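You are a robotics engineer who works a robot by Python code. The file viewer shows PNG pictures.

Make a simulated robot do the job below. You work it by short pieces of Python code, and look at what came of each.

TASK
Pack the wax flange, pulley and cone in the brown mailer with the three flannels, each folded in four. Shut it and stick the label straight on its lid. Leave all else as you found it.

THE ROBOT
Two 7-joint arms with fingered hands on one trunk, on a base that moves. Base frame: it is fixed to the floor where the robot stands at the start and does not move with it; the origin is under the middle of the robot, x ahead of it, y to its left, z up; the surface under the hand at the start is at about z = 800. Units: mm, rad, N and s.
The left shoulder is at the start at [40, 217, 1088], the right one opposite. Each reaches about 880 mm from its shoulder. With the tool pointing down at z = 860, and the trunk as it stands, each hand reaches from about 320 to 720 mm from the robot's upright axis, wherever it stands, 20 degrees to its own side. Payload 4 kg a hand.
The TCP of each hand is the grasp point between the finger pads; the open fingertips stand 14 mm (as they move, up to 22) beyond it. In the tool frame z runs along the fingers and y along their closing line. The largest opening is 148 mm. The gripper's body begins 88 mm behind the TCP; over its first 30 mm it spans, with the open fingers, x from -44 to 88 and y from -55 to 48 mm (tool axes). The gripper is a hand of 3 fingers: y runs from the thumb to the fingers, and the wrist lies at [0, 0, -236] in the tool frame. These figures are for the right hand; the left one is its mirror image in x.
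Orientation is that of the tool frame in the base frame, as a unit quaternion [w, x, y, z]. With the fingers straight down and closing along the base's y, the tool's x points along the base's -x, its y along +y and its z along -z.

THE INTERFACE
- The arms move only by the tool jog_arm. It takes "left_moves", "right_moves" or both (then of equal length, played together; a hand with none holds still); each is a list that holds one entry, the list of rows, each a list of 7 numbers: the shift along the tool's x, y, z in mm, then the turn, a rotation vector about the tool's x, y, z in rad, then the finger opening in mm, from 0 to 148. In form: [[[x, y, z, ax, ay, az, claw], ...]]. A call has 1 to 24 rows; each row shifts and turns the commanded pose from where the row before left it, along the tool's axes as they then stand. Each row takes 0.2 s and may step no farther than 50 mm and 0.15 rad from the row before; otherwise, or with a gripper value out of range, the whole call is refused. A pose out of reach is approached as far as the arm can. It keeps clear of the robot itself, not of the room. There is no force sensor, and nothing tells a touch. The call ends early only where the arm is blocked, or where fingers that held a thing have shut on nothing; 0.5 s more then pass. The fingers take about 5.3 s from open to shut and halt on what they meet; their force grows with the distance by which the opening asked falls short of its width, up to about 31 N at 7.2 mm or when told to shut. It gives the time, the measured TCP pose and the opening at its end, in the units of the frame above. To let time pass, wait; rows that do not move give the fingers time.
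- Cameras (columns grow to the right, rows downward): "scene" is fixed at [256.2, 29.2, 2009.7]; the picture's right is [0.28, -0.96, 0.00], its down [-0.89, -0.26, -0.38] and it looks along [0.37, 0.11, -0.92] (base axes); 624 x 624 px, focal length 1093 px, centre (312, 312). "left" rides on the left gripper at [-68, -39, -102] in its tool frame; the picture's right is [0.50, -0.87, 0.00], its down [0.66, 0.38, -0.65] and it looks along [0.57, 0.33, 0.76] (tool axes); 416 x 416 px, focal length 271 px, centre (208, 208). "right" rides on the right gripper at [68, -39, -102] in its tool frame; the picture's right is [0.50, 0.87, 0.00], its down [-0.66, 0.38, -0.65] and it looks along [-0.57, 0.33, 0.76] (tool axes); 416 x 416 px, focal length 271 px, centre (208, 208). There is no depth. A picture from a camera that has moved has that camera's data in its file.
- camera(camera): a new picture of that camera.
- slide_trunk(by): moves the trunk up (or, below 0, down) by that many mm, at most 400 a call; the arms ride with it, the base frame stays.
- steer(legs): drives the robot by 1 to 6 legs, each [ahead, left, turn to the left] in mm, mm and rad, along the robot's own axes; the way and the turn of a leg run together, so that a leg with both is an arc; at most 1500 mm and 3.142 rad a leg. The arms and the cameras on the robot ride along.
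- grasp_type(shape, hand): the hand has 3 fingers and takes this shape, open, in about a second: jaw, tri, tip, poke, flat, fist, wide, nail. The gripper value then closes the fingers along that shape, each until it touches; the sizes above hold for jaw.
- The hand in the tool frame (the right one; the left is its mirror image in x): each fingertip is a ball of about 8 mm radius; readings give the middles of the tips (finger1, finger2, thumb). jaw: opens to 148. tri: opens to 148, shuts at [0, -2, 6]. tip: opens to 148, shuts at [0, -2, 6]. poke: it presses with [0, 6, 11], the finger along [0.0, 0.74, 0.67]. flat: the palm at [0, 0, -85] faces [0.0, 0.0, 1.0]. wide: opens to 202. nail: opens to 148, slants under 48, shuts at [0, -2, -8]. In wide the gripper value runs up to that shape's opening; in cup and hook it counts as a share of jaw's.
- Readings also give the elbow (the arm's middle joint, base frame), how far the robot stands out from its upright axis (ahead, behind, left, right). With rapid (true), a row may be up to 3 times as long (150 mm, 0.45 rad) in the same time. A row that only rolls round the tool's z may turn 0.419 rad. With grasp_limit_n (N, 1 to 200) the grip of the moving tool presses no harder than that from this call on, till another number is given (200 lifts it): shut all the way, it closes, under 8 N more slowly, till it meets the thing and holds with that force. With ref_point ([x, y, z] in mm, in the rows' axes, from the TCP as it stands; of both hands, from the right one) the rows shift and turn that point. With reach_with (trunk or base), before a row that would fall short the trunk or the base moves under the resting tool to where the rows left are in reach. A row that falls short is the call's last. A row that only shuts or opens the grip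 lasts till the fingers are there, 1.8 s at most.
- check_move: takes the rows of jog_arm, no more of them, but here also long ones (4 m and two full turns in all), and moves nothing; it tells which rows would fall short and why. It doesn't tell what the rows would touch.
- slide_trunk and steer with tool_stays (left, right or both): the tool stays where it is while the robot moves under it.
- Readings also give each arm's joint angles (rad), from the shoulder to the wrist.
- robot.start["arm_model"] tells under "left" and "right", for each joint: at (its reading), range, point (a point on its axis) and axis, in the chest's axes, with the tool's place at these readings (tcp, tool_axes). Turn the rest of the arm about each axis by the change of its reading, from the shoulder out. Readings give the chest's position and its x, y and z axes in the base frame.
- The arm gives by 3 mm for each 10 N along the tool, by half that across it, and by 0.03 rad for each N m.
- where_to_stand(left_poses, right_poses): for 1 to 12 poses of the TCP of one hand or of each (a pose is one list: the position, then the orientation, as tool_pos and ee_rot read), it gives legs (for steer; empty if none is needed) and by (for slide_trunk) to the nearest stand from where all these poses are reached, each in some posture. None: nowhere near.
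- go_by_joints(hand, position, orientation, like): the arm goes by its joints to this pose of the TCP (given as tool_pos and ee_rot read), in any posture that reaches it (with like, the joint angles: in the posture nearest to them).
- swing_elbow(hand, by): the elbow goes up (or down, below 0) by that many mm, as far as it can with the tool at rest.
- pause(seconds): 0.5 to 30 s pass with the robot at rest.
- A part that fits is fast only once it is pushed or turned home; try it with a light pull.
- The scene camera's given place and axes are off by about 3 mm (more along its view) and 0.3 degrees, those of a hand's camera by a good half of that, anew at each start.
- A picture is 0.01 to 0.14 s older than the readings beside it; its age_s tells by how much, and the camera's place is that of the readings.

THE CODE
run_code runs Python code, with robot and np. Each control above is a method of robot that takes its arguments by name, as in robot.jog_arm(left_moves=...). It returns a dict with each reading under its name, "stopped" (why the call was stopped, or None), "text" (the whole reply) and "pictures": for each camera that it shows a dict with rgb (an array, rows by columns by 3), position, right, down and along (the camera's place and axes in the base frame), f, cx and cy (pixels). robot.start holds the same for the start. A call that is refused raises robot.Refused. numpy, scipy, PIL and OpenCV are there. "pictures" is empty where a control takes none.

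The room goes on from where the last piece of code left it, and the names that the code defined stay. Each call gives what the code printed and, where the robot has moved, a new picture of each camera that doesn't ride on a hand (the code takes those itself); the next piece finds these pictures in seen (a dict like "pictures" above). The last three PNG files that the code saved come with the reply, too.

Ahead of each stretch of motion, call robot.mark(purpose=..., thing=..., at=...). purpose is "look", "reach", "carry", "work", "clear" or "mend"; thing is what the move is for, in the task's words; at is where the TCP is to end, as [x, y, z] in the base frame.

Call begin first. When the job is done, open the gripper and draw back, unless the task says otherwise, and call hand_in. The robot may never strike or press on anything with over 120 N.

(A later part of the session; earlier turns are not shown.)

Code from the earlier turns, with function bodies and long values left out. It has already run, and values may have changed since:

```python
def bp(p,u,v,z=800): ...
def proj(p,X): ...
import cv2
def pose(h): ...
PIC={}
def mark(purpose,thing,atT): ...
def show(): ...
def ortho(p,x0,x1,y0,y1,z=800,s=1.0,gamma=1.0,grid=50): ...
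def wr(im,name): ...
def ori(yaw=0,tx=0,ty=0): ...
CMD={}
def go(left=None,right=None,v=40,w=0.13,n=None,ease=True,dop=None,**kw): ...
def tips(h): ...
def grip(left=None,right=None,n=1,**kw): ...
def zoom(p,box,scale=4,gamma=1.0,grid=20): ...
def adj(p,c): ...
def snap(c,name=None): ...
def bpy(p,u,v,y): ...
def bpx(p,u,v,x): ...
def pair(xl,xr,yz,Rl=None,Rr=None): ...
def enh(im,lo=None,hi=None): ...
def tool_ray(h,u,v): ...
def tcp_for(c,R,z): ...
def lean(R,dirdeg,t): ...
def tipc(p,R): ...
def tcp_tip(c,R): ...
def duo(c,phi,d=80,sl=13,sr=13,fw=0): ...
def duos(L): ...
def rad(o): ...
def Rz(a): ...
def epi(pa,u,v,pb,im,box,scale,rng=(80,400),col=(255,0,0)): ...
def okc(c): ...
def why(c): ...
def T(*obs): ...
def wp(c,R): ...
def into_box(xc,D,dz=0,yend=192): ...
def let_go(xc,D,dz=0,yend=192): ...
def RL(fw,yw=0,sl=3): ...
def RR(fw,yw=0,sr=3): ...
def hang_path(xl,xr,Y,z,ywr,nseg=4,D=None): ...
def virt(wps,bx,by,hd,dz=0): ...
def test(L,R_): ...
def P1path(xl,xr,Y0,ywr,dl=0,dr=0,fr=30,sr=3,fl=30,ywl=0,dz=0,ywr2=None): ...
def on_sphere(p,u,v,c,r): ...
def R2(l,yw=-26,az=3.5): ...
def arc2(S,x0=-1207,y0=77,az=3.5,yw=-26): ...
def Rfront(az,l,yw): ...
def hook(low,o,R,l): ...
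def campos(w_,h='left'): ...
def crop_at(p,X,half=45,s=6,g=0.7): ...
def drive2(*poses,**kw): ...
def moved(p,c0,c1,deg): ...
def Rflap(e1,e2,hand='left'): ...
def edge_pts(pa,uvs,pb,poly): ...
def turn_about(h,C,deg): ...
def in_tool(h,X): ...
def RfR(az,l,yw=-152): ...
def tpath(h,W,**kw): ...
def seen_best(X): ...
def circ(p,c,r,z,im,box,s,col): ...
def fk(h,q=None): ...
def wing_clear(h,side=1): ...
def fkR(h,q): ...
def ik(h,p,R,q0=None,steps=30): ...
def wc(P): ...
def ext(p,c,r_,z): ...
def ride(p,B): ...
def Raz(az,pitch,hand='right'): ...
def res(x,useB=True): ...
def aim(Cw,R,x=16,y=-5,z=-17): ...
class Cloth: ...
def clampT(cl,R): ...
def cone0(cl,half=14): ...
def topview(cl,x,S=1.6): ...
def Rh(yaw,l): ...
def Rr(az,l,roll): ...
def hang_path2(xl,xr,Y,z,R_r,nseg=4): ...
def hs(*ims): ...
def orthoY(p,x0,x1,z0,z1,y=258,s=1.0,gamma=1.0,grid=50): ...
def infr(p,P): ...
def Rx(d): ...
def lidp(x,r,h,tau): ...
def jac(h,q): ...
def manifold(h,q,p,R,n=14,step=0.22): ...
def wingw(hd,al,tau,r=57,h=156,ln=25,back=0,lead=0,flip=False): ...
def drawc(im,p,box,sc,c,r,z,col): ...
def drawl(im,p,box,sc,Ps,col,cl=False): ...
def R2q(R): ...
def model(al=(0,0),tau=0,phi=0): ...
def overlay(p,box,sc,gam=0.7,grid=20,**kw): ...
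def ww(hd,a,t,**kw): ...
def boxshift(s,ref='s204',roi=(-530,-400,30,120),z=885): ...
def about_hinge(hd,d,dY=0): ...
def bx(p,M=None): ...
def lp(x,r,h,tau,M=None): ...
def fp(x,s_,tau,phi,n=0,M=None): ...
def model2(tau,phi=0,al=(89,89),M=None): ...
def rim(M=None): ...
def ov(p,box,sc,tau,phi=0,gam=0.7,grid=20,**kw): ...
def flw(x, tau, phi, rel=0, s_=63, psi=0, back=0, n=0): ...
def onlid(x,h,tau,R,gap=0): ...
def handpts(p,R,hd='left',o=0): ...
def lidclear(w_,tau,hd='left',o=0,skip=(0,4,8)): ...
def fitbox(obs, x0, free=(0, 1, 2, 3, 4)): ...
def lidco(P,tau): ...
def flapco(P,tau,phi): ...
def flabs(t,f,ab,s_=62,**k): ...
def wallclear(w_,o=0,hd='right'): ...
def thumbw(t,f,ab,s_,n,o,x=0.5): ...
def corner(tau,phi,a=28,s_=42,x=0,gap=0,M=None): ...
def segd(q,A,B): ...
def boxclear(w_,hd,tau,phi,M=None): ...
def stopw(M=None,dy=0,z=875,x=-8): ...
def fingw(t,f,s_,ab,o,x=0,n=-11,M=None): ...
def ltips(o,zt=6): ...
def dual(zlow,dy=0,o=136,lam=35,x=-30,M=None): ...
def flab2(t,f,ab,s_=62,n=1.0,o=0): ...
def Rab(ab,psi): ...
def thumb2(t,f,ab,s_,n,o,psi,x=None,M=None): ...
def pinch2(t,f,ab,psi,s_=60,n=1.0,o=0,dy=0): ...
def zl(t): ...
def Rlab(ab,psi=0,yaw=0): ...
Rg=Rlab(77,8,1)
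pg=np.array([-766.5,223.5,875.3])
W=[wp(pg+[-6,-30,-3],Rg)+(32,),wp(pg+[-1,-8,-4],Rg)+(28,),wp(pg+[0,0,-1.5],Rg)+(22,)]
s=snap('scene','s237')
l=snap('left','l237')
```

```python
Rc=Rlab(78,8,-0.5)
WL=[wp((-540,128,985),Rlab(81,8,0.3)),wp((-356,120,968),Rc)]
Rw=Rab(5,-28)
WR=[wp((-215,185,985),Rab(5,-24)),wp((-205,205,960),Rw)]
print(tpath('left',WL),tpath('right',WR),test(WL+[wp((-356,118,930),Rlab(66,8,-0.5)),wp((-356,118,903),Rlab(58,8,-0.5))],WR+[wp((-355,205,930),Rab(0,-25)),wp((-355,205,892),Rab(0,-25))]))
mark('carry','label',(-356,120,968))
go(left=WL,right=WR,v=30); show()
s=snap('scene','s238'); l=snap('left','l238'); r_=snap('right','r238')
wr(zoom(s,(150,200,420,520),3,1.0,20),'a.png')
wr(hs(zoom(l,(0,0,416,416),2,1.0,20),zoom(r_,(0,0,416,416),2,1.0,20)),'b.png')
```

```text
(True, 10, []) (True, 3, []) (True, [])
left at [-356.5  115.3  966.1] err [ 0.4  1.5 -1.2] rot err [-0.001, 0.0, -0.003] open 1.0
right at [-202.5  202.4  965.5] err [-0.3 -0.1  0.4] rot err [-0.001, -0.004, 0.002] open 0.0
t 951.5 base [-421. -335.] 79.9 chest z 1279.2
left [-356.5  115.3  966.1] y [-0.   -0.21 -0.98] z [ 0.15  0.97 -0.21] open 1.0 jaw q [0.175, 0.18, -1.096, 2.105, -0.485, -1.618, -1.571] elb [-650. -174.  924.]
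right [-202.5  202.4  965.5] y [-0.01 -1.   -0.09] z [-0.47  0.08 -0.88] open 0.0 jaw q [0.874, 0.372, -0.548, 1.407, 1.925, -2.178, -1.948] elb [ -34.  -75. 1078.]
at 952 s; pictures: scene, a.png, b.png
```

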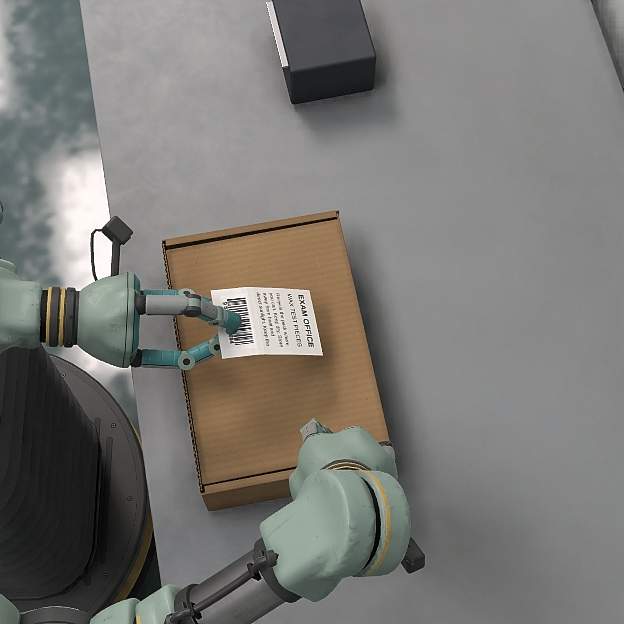

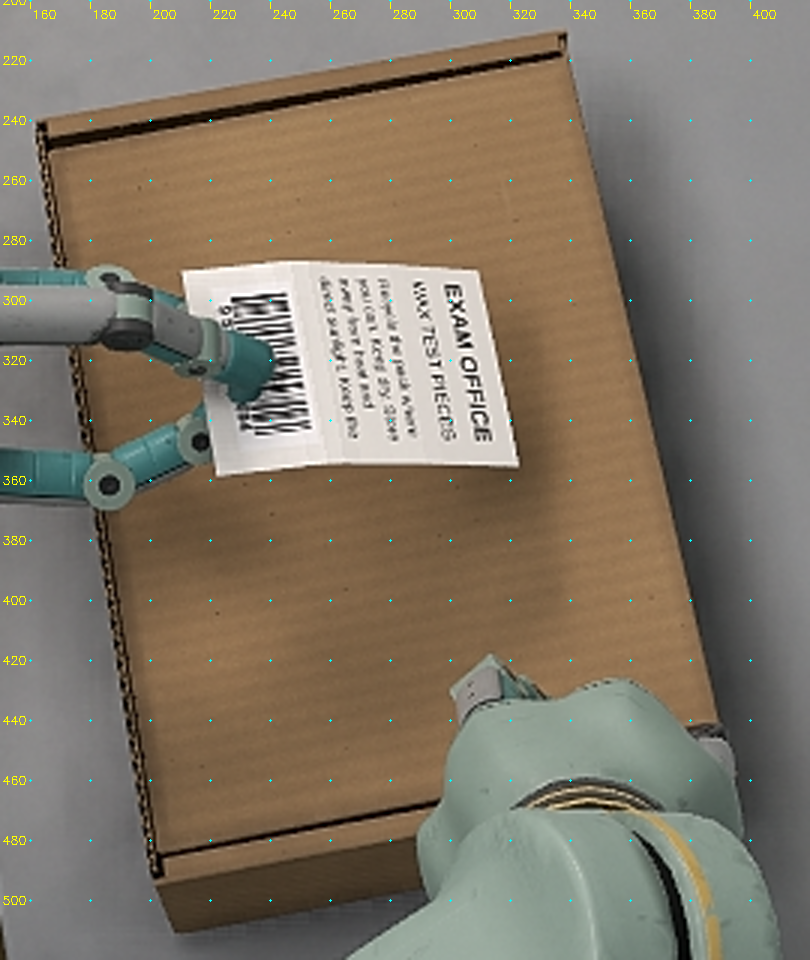

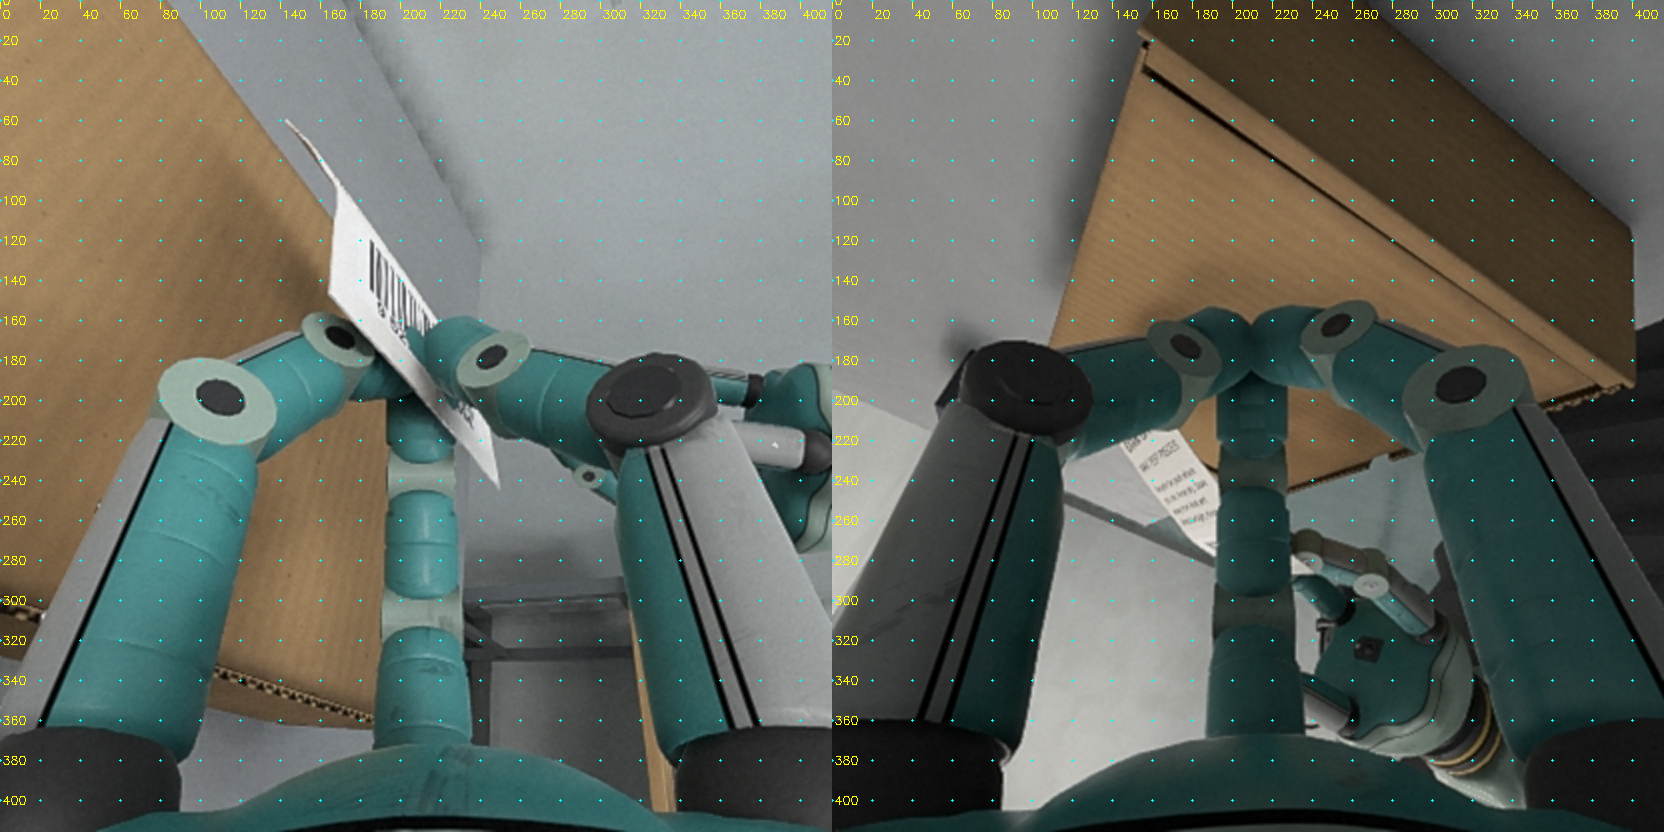

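```python
NL=T((s,210.3,289.8),(l,164,146.5)); NR=T((s,222,358.3),(l,249.5,244)); FLc=T((s,309.2,290.2),(l,143,60))
FR=bp(s,323.2,355.5,FLc[2]); print(FR)
def ang(a,b): d=np.array(b)-np.array(a); return round(np.degrees(np.arctan2(d[1],d[0])),2)
print('near edge',ang(NL,NR),'far edge',ang(FLc,FR),'left side',ang(NL,FLc)-90,'right side',ang(NR,FR)-90)
c=[bp(s,*u,885) for u in ((161.8,240.8),(201,493),(338.8,211))]; print(np.round(c,1)); print('box front',ang(c[0],c[1]),'box left',ang(c[0],c[2])-90)
wr(ortho(s,-530,-190,40,290,z=885,s=3,gamma=0.9,grid=25),'a.png')
```

```text
[-395.  105.  971.] err 1.6 from left 40
[-319.  105.  971.] err 0.1 from left 39
[-395.  209.  927.] err 0.3 from left 109
[-318.54  209.48  926.56]
near edge 0.26 far edge 0.35 left side -0.39000000000000057 right side -0.37999999999999545
[[-504.6   58.9  885. ]
 [-208.3   58.7  885. ]
 [-503.6  264.5  885. ]]
box front -0.04 box left -0.2600000000000051
at 952 s; pictures: a.png
```

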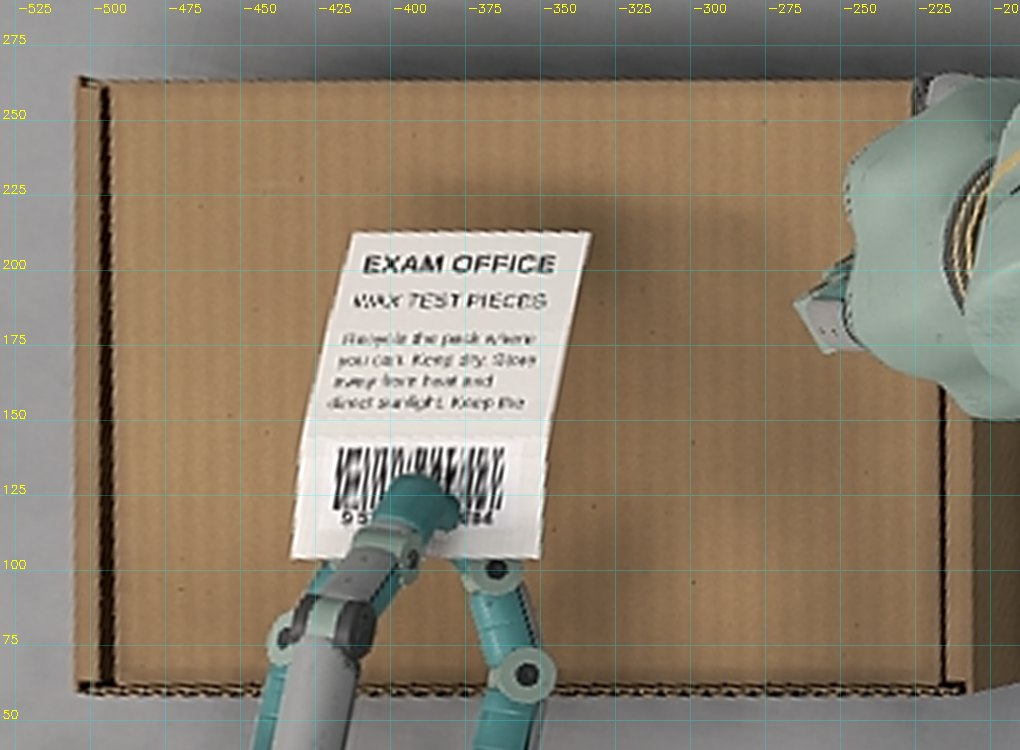

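```python
yw=-0.7
WL=[wp((-355.8,126.5,940),Rlab(78,8,yw)),wp((-355.8,128,924),Rlab(77,8,yw)),wp((-355.8,126,911),Rlab(67,8,yw)),wp((-355.8,124,902),Rlab(55,8,yw))]
print([round(min(q[2]-r for q,r in handpts(*w_,'left') if q[1]+r>58)) for w_ in WL])
mark('carry','label',WL[-1][0])
go(left=WL,v=7,w=0.05)
print(tips('left').round(1))
s=snap('scene','s239'); l=snap('left','l239'); r_=snap('right','r239')
wr(ortho(s,-530,-190,40,290,z=884,s=3,gamma=1.2,grid=25),'a.png')
wr(hs(zoom(l,(0,0,416,416),2,1.0,20),zoom(r_,(0,0,416,416),2,1.0,20)),'b.png')
```

```text
[907, 892, 886, 885]
left at [-356.2  119.1  902.4] err [ 0.5  1.1 -1.4] rot err [0.002, 0.001, 0.0] open 1.2
[[-361.1  122.3  896.5]
 [-351.4  121.4  897.8]
 [-355.4  129.2  906.7]]
at 955 s; pictures: scene, a.png, b.png
```

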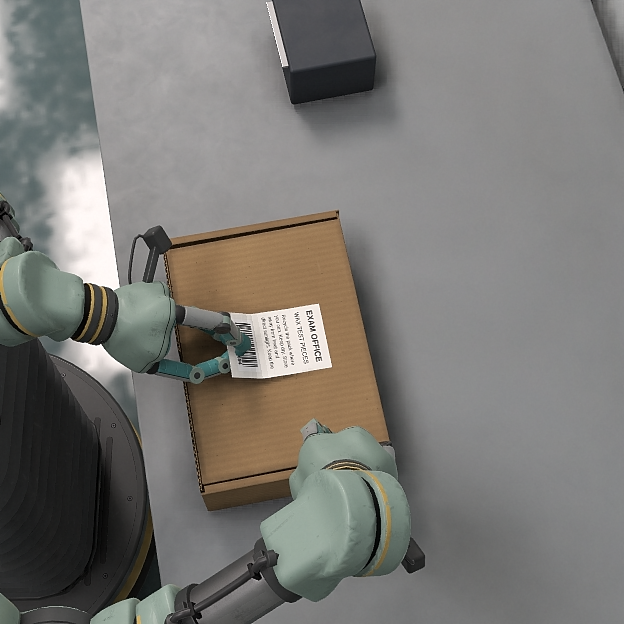

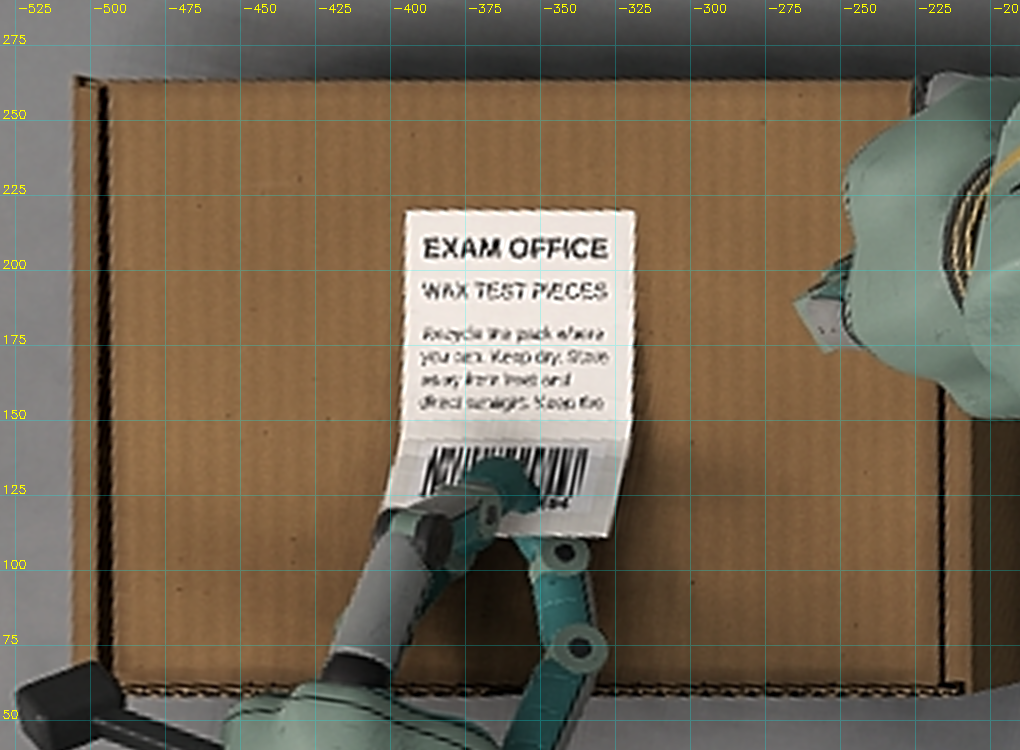

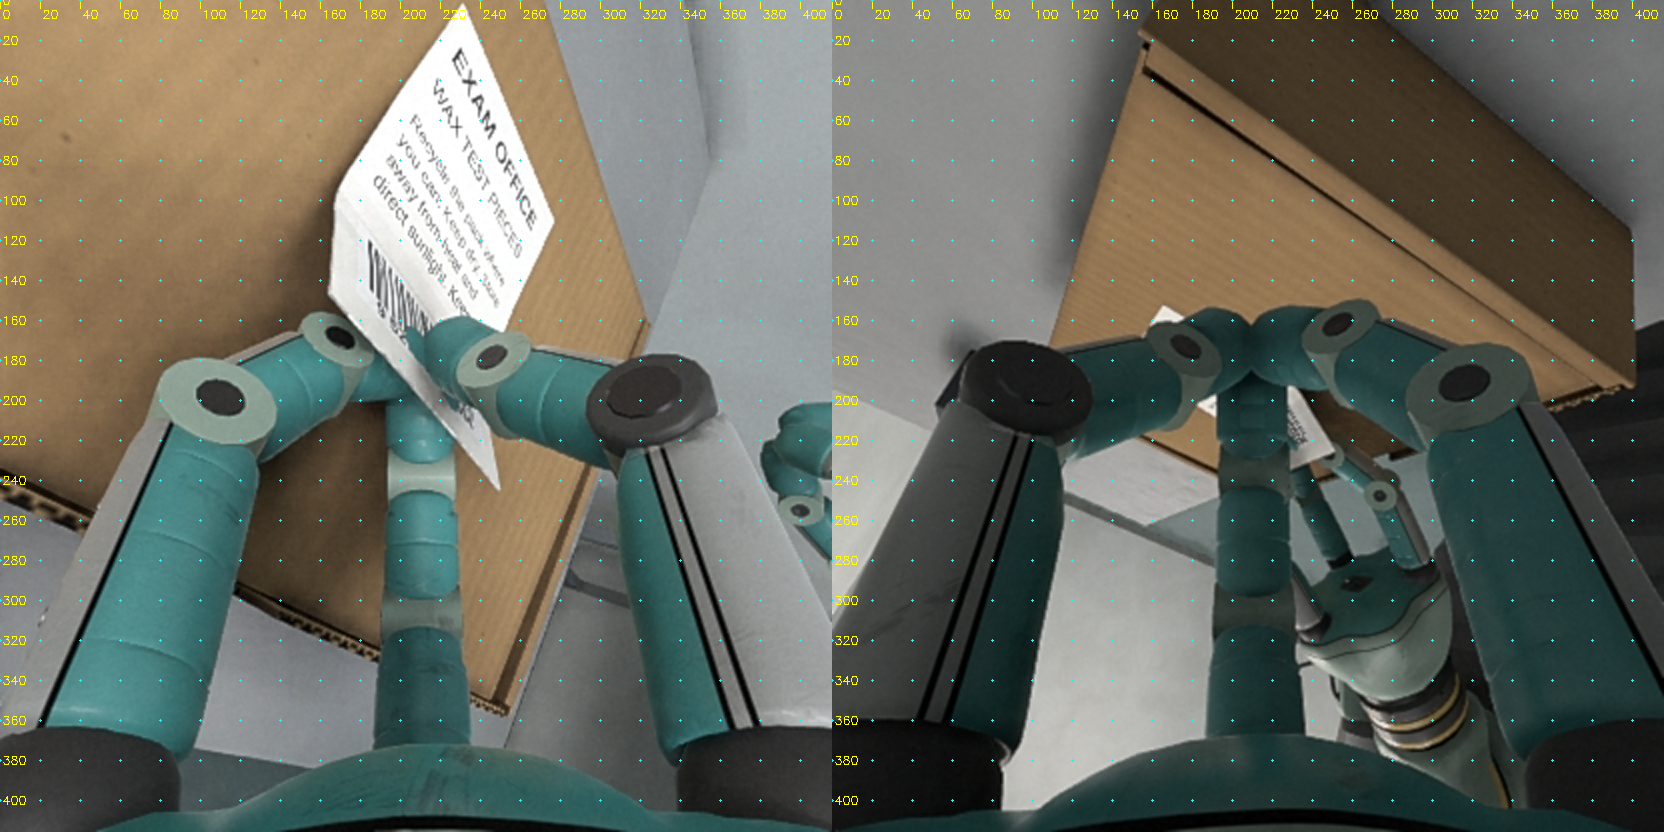

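```python
Rv=ori(0,0,-3)
def presspose(Y,z,o=30,X=-356.5,R=None):
    R=Rv if R is None else R; return (np.array([X,Y,z])-R@np.array([0,0,6.]),R,o)
WR=[wp((-290,198,945),Rab(1,-14))+(18,),presspose(192,915),presspose(191,897),presspose(191,888.5)]
print(tpath('right',WR,v=14,dop=7))
mark('work','label',(-356,191,894))
go(right=WR[:3],v=22,dop=7)
go(right=WR[3:],v=4)
print(tips('right').round(1))
s=snap('scene','s240'); l=snap('left','l240'); r_=snap('right','r240')
wr(hs(zoom(l,(0,0,416,416),2,1.0,20),zoom(r_,(0,0,416,416),2,1.0,20)),'b.png')
```

```text
(True, 14, [])
right at [-357.9  191.4  902.7] err [-1.4  0.  -0.3] rot err [-0.0, -0.004, -0.002] open 31.6
right at [-358.3  192.9  900. ] err [-1.8  1.6  5.5] rot err [0.014, 0.001, -0.004] open 29.8
[[-341.7  183.3  896.4]
 [-374.4  184.2  896. ]
 [-358.9  213.6  893.4]]
at 958 s; pictures: scene, b.png
```

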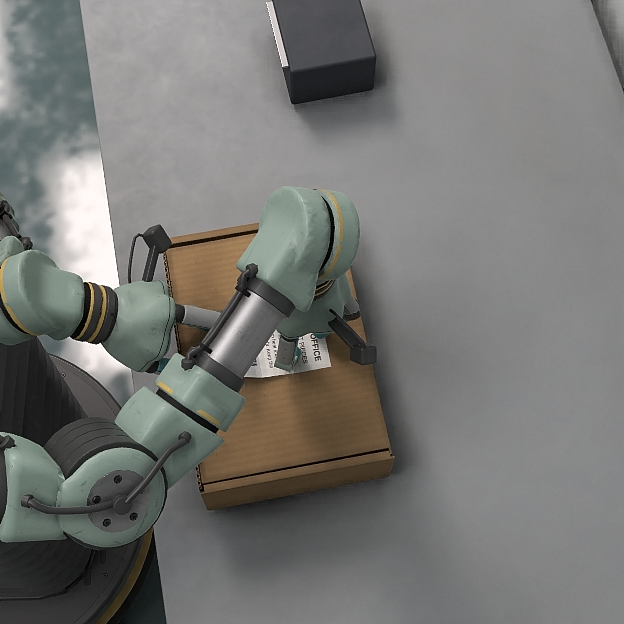

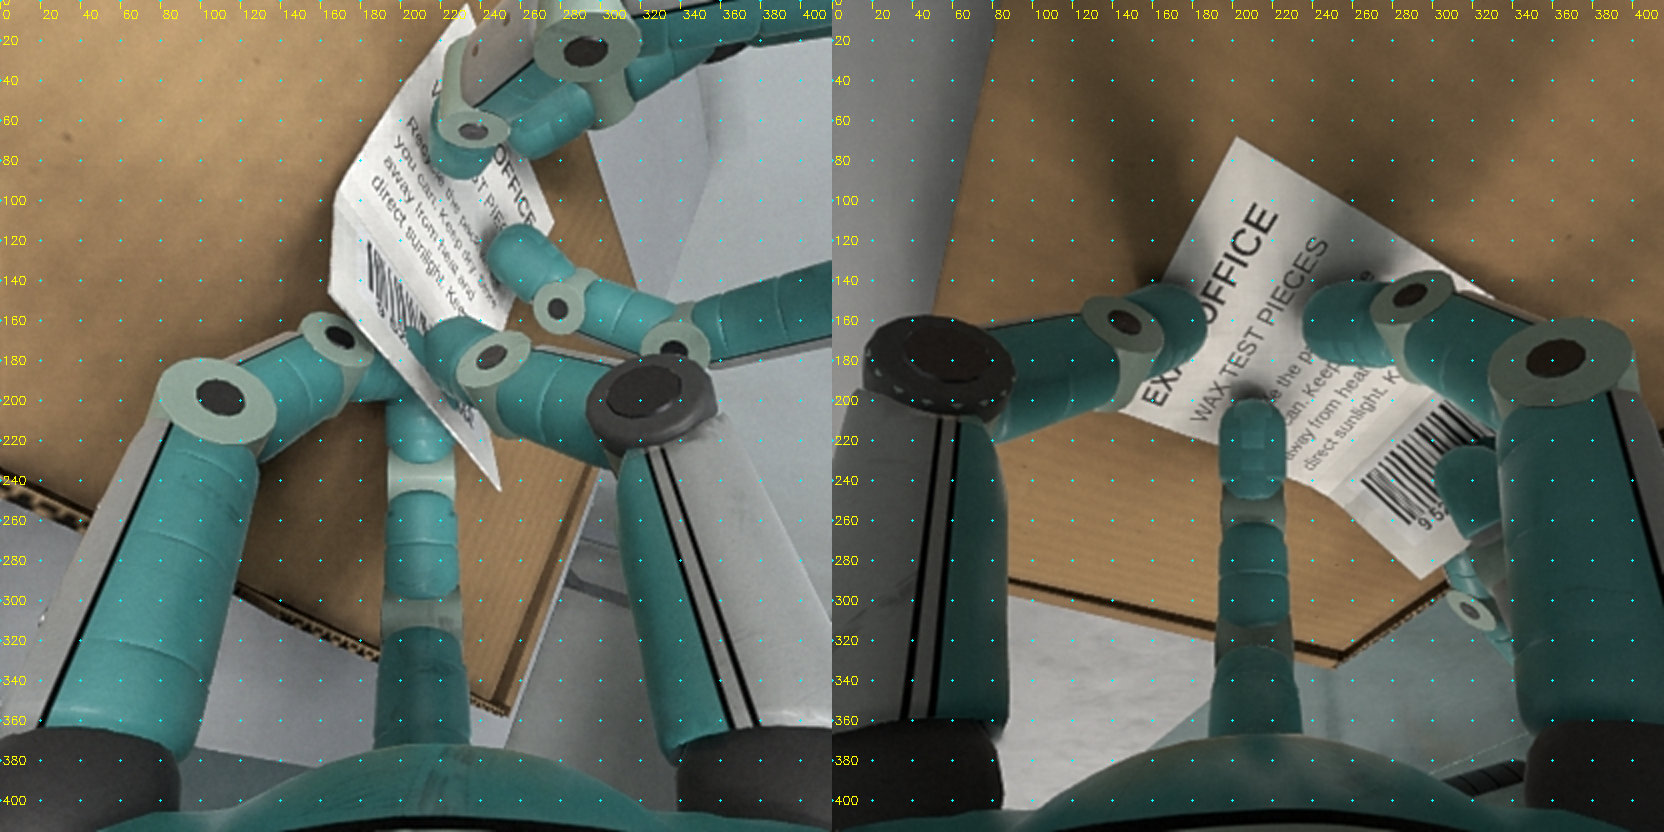

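```python
Rq=Rlab(55,8,yw)
stp=wp((-385,47.5,866),Rlab(50,14,0))
W1=[wp((-356,121,906),Rq)+(18,),wp((-357,100,906),Rq)+(20,),wp((-360,80,910),Rq)+(20,)]
W2=[wp((-372,48,905),Rlab(52,11,0))+(6,),wp((-382,40,878),Rlab(50,14,0))+(0,),wp((-385,44,866),Rlab(50,14,0))+(0,)]
print(tpath('left',W1+W2,v=12,dop=7))
mark('clear','label',W1[-1][0])
go(left=W1,v=9,dop=7)
s=snap('scene','s241'); l=snap('left','l241'); r_=snap('right','r241')
wr(hs(zoom(l,(0,0,416,416),2,1.0,20),zoom(r_,(0,0,416,416),2,1.0,20)),'b.png')
for w_ in W2: print(round(min(np.hypot(max(0,58-q[1]),max(0,q[2]-885))-r for q,r in handpts(w_[0],w_[1],'left',w_[2])),1))
```

```text
(True, 13, [])
left at [-360.5   74.7  910.7] err [ 0.4  0.7 -1.1] rot err [0.002, 0.001, 0.0] open 21.2
10.7
6.8
2.8
at 962 s; pictures: scene, b.png
```

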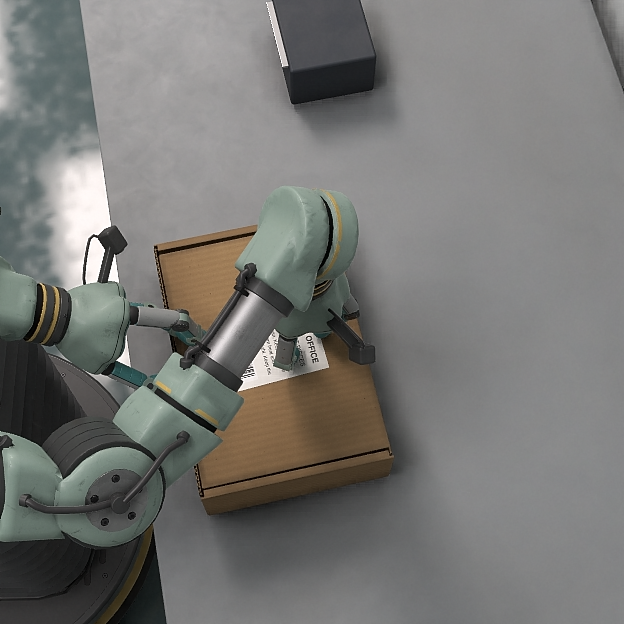

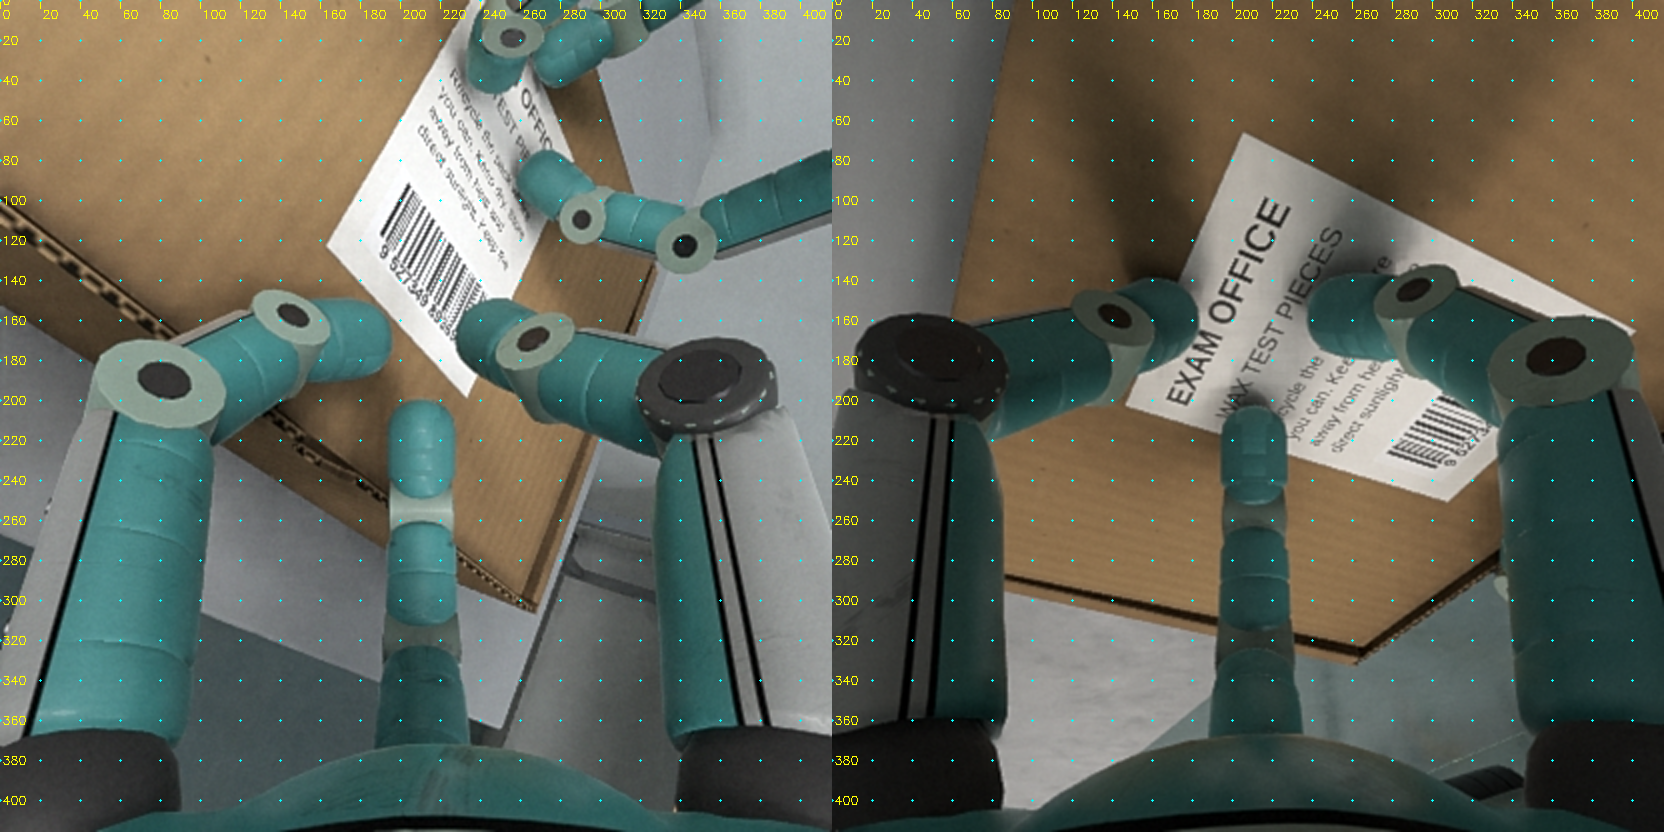

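```python
Lc=[bp(r_,*u,885.5) for u in ((206,66),(147,202),(308.5,251),(401.5,165))]; print(np.round(Lc,1))
print('label far edge',ang(Lc[1],Lc[0]),'near',ang(Lc[2],Lc[3]),'left',ang(Lc[2],Lc[1])-90,'right',ang(Lc[3],Lc[0])-90)
c=[bp(s,*u,885) for u in ((154.5,245.5),(200.5,498),(392.5,454))]; print(np.round(c,1)); print('box front',ang(c[0],c[1]),'box right',ang(c[1],c[2])-90)
wr(ortho(r_,-530,-190,30,290,z=885,s=3,gamma=0.9,grid=25),'a.png')
wr(ortho(s,-530,-190,30,290,z=885,s=3,gamma=0.9,grid=25),'b.png')
for h in ('left','right'):
    p,R=pose(h); print(h,(p-CMD[h][0]).round(1),tips(h).round(1).tolist())
```

```text
[[-316.7  216.5  885.5]
 [-392.1  211.   885.5]
 [-382.1   99.8  885.5]
 [-307.9  106.4  885.5]]
label far edge 4.14 near 5.15 left 5.140000000000001 right 4.549999999999997
[[-500.2   49.9  885. ]
 [-203.3   57.4  885. ]
 [-211.2  263.1  885. ]]
box front 1.44 box right 2.219999999999999
left [ 0.4  0.7 -1.1] [[-374.4, 75.9, 899.2], [-344.1, 72.5, 901.7], [-358.8, 90.5, 922.2]]
right [-2.5  0.1  5.9] [[-338.7, 180.1, 894.9], [-378.7, 179.5, 895.0], [-358.8, 214.4, 894.3]]
at 962 s; pictures: a.png, b.png
```

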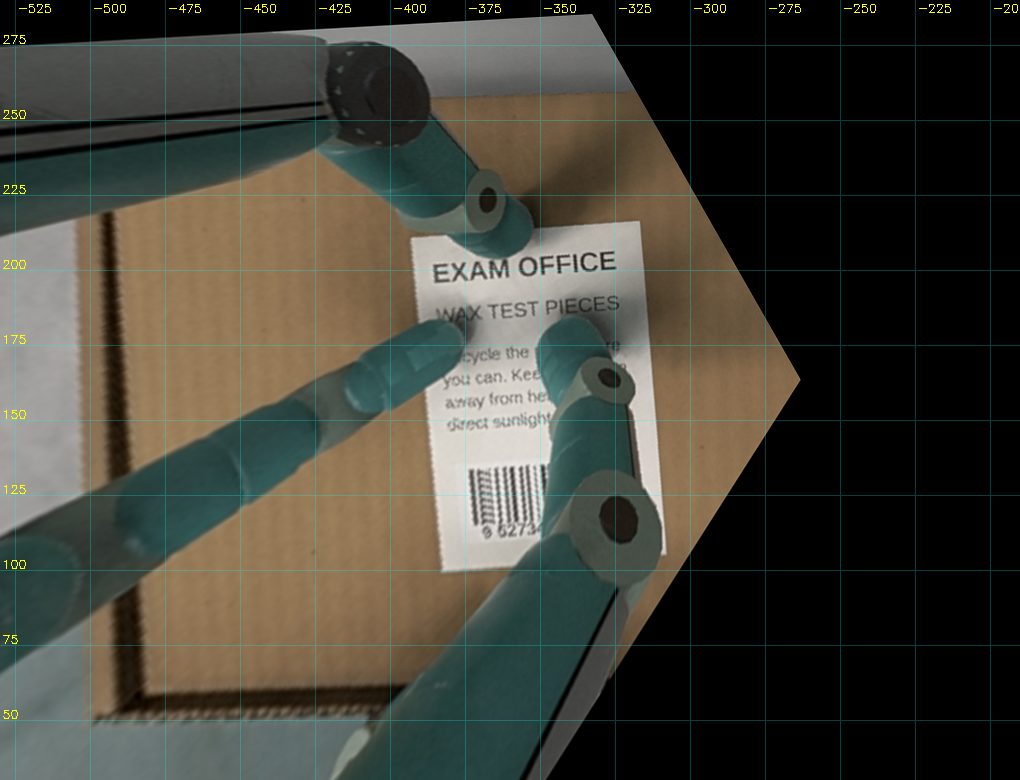

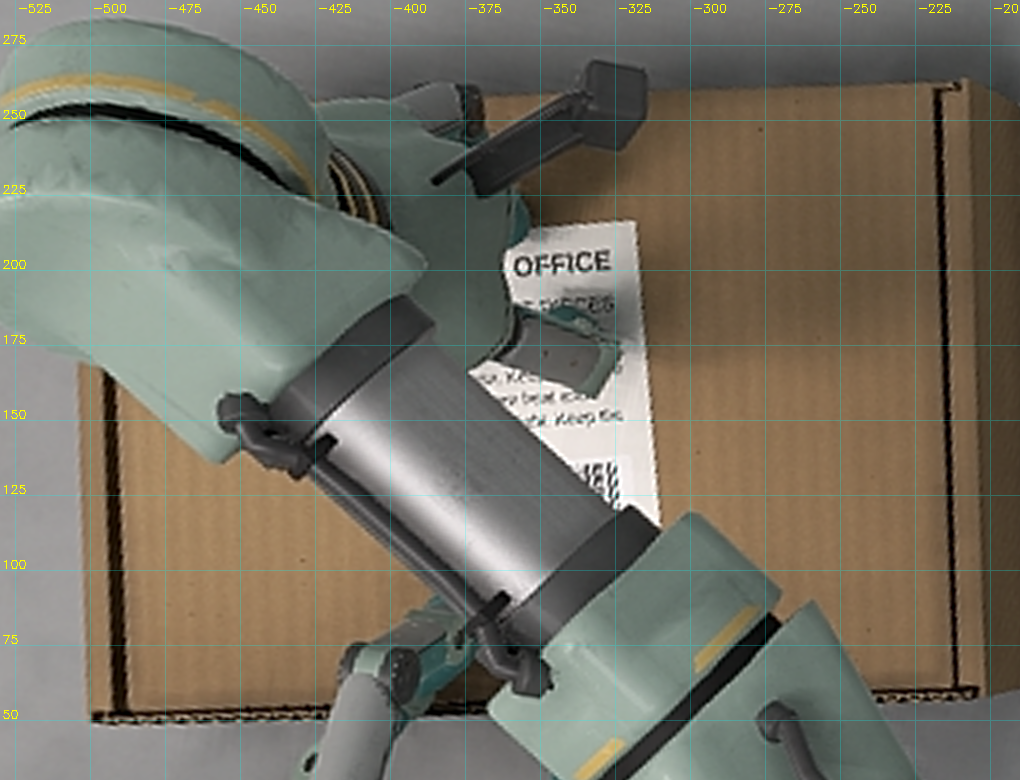

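```python
def edgefit(p,z,kind,c0,rng,halfw=7,sign=1,s_=4):
    # kind 'v': edge near X=c0(Y), rng over Y ; 'h': edge near Y=c0(X), rng over X. c0=(value at rng[0], value at rng[1])
    g=np.asarray(p['rgb']).astype('f4').mean(2); ts=np.linspace(rng[0],rng[1],30); cs=np.linspace(c0[0],c0[1],30); out=[]
    from scipy.ndimage import map_coordinates,gaussian_filter1d
    for t,c in zip(ts,cs):
        d=np.arange(-halfw,halfw,0.2); Ps=[(c+e,t,z) if kind=='v' else (t,c+e,z) for e in d]
        uv=np.array([proj(p,q) for q in Ps]); v=map_coordinates(g,[uv[:,1]-0.5,uv[:,0]-0.5],order=1)
        dv=sign*gaussian_filter1d(v,3,order=1); k=np.argmax(dv[3:-3])+3; out.append((t,c+d[k]))
    out=np.array(out); A=np.polyfit(out[:,0],out[:,1],1); r=out[:,1]-np.polyval(A,out[:,0]); m=np.abs(r)<max(0.5,2*r.std()); A=np.polyfit(out[m,0],out[m,1],1)
    a=np.degrees(np.arctan(A[0]))*(-1 if kind=='v' else 1); return round(a,2),round(np.polyval(A,np.mean(rng)),1),round((out[m,1]-np.polyval(A,out[m,0])).std(),2)
for k in ('239','240','241'):
    sp=PIC['s'+k]; b=(k=='241')
    print(k,'box right gap',edgefit(sp,885,'v',(-211,-217) if b else (-216,-216),(70,250) if k!='239' else (65,140),5,-1),'box back',edgefit(sp,885,'h',(261,263) if b else (264,264),(-310,-225) if k!='239' else (-490,-240),6,1),
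          'label right',edgefit(sp,885.5,'v',(-311,-318) if b else (-319,-318.5),(125,212) if b else (175,215),5,-1))
for k in ('240','241'):
    rp=PIC['r'+k]; b=(k=='241')
    print(k,'right cam: box left gap',edgefit(rp,885,'v',(-486,-488) if b else (-491,-491),(65,110),6,1),'label right',edgefit(rp,885.5,'v',(-312,-316.5) if b else (-318,-318),(160,212) if b else (170,215),4,-1),'label left',edgefit(rp,885.5,'v',(-383,-387) if b else (-394,-394),(105,160) if b else (148,165),4,1))
```

```text
239 box right gap (np.float64(0.26), np.float64(-217.0), np.float64(0.1)) box back (np.float64(0.36), np.float64(265.0), np.float64(0.42)) label right (np.float64(-0.38), np.float64(-318.2), np.float64(0.18))
240 box right gap (np.float64(0.11), np.float64(-218.3), np.float64(0.1)) box back (np.float64(-0.23), np.float64(265.9), np.float64(1.59)) label right (np.float64(-0.11), np.float64(-318.9), np.float64(0.18))
241 box right gap (np.float64(1.89), np.float64(-215.8), np.float64(0.15)) box back (np.float64(1.55), np.float64(264.0), np.float64(1.48)) label right (np.float64(4.65), np.float64(-314.4), np.float64(0.16))
240 right cam: box left gap (np.float64(1.65), np.float64(-487.5), np.float64(1.24)) label right (np.float64(-0.16), np.float64(-317.4), np.float64(0.08)) label left (np.float64(-15.22), np.float64(-394.8), np.float64(0.86))
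241 right cam: box left gap (np.float64(4.31), np.float64(-483.4), np.float64(0.84)) label right (np.float64(4.66), np.float64(-314.3), np.float64(0.06)) label left (np.float64(5.45), np.float64(-385.3), np.float64(0.14))
at 962 s; pictures: none, as the robot has not moved
```

```python
import inspect
show()
```

```text
t 961.8 base [-421. -335.] 79.9 chest z 1279.7
left [-360.5   74.7  910.7] y [-0.01 -0.57 -0.82] z [ 0.15  0.81 -0.57] open 21.2 jaw q [0.182, 0.155, -1.072, 2.189, 0.042, -1.976, -1.478] elb [-642. -173.  924.]
right [-359.   191.4  900.4] y [-0.   -1.    0.04] z [-0.   -0.04 -1.  ] open 31.2 jaw q [1.007, -0.035, -1.016, 1.162, 1.665, -2.278, -1.534] elb [-182.  -14. 1099.]
at 962 s; pictures: none, as the robot has not moved
```

```python
from PIL import Image
s=snap('scene','s242'); l=snap('left','l242'); r=snap('right','r242')
Image.fromarray(ortho(s,-530,-180,20,300,z=886,s=3,grid=50)).save('a.png')
Image.fromarray(np.hstack([cv2.resize(np.asarray(l['rgb']),None,fx=1.8,fy=1.8,interpolation=cv2.INTER_CUBIC),cv2.resize(np.asarray(r['rgb']),None,fx=1.8,fy=1.8,interpolation=cv2.INTER_CUBIC)])).save('b.png')
Image.fromarray(np.hstack([ortho(l,-460,-240,40,280,z=886,s=3,grid=50),ortho(r,-460,-240,40,280,z=886,s=3,grid=50)])).save('c.png')
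print(tips('left'),tips('right'))
```

```text
[[-374.38   75.9   899.18]
 [-344.07   72.51  901.74]
 [-358.77   90.52  922.24]] [[-338.68  180.06  894.92]
 [-378.68  179.52  895.01]
 [-358.85  214.44  894.25]]
at 962 s; pictures: a.png, b.png, c.png
```

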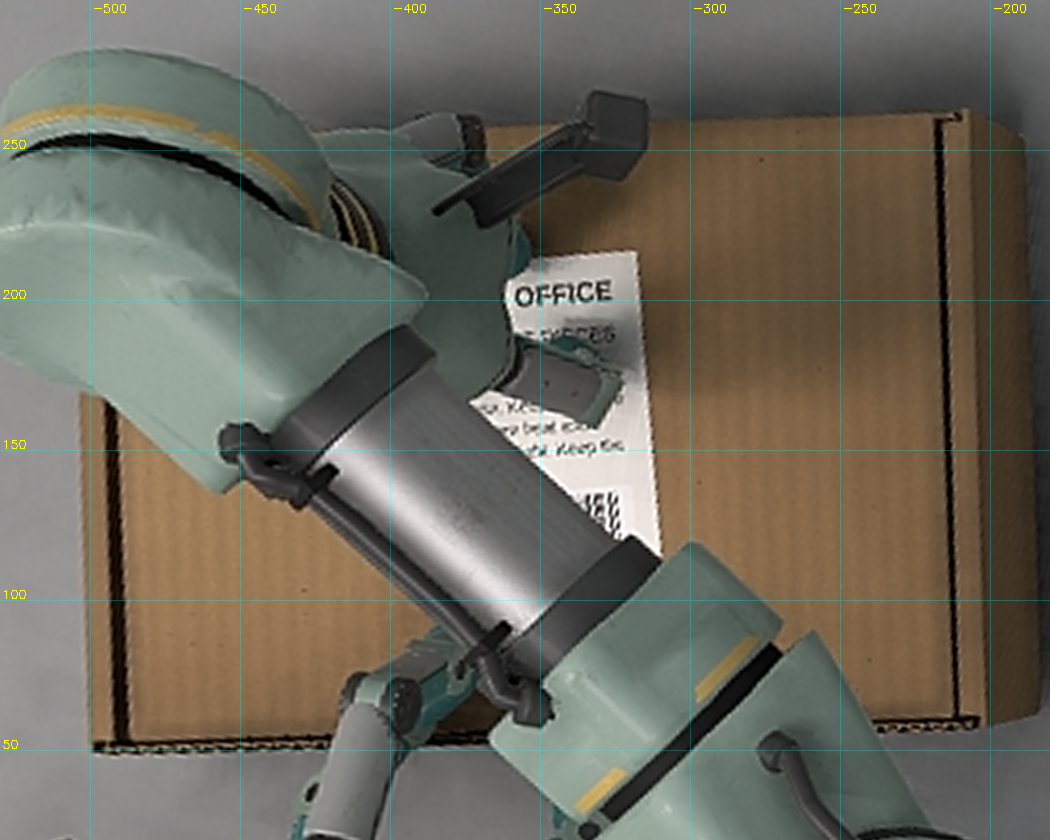

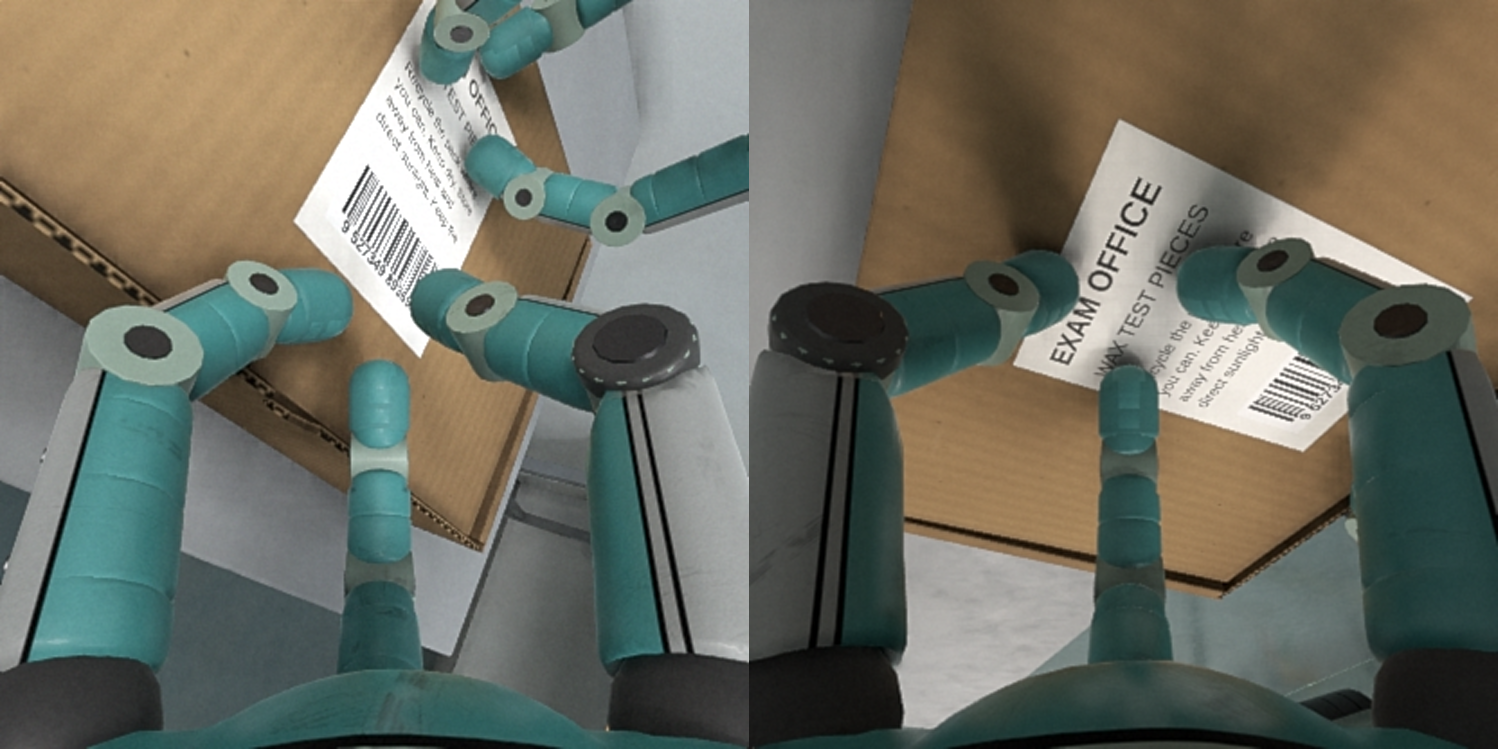

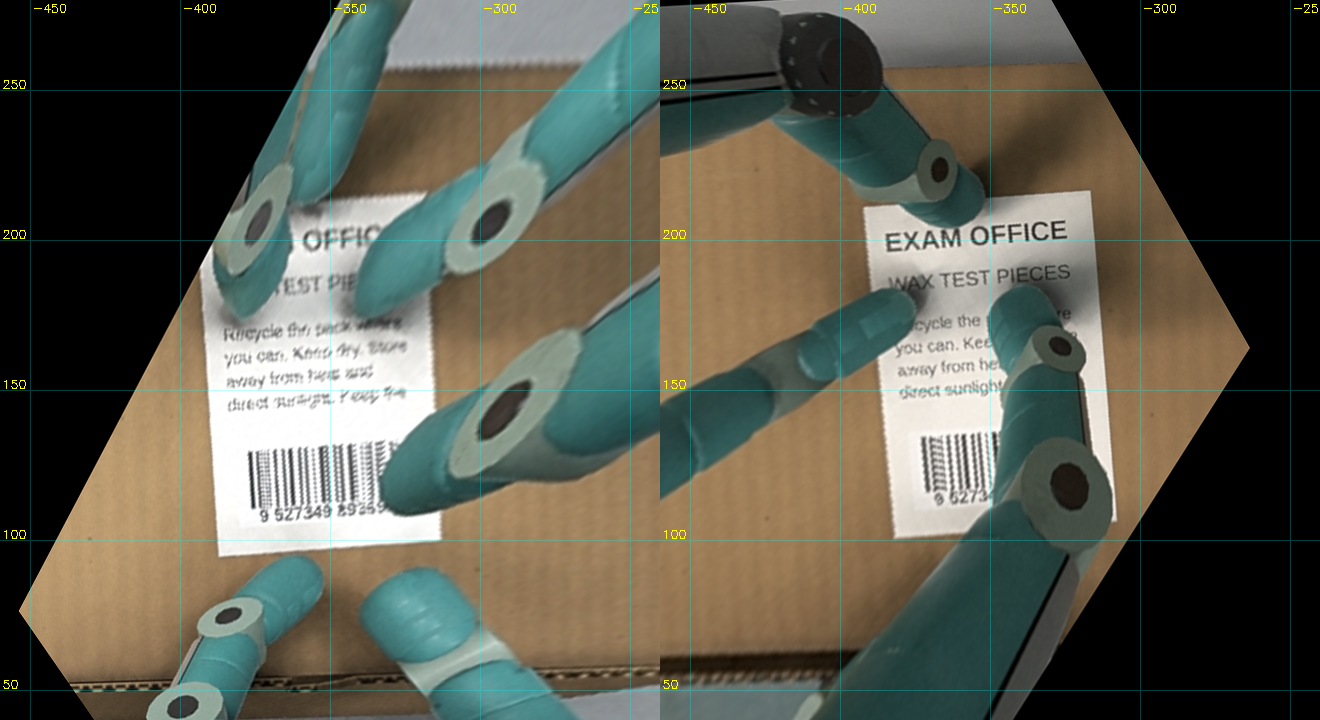

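```python
def labmeas(r,s=None):
    out={}
    out['r lab left']=edgefit(r,886,'v',(-383,-391),(110,205),7,1)
    out['r lab top']=edgefit(r,886,'h',(214,216),(-350,-320),7,-1)
    out['r lid rear']=edgefit(r,886,'h',(258,259),(-375,-325),7,1)
    if s is not None:
        out['s lid right']=edgefit(s,886,'v',(-211,-217),(70,250),5,-1)
        out['s lab right']=edgefit(s,886,'v',(-311,-317),(125,210),7,-1)
    for k,v in out.items(): print(k,v)
labmeas(r,s)
Rv2=Rz(-3.0)@Rv
mark('mend','label',(-356.5,191,894))
res=go(right=[presspose(191,888.5,R=Rv2)],v=10,w=0.02)
show(); print(tips('right'))
s=snap('scene','s243'); l=snap('left','l243'); r=snap('right','r243')
labmeas(r,s)
Image.fromarray(np.hstack([ortho(l,-460,-240,40,280,z=886,s=3,grid=50),ortho(r,-460,-240,40,280,z=886,s=3,grid=50)])).save('c.png')
```

```text
r lab left (np.float64(5.43), np.float64(-387.3), np.float64(0.88))
r lab top (np.float64(4.09), np.float64(215.4), np.float64(0.07))
r lid rear (np.float64(3.99), np.float64(262.9), np.float64(1.73))
s lid right (np.float64(1.91), np.float64(-215.5), np.float64(0.13))
s lab right (np.float64(4.66), np.float64(-314.1), np.float64(0.16))
right at [-360.   192.   900.8] err [-3.5  0.6  6.3] rot err [0.012, 0.002, 0.005] open 29.8
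t 963.0 base [-421. -335.] 79.9 chest z 1279.7
left [-361.1   75.1  910.9] y [-0.01 -0.57 -0.82] z [ 0.15  0.81 -0.57] open 21.2 jaw q [0.182, 0.155, -1.072, 2.19, 0.044, -1.976, -1.478] elb [-642. -173.  924.]
right [-360.   192.   900.8] y [-0.05 -1.    0.04] z [-0.   -0.04 -1.  ] open 29.8 jaw q [1.009, -0.037, -1.018, 1.161, 1.665, -2.274, -1.492] elb [-182.  -14. 1100.]
[[-340.13  179.78  895.3 ]
 [-380.12  180.97  895.43]
 [-359.25  213.95  892.91]]
r lab left (np.float64(5.21), np.float64(-387.1), np.float64(1.0))
r lab top (np.float64(4.17), np.float64(215.3), np.float64(0.07))
r lid rear (np.float64(3.73), np.float64(261.1), np.float64(2.35))
s lid right (np.float64(1.89), np.float64(-215.5), np.float64(0.13))
s lab right (np.float64(4.66), np.float64(-314.1), np.float64(0.16))
at 963 s; pictures: scene, c.png
```

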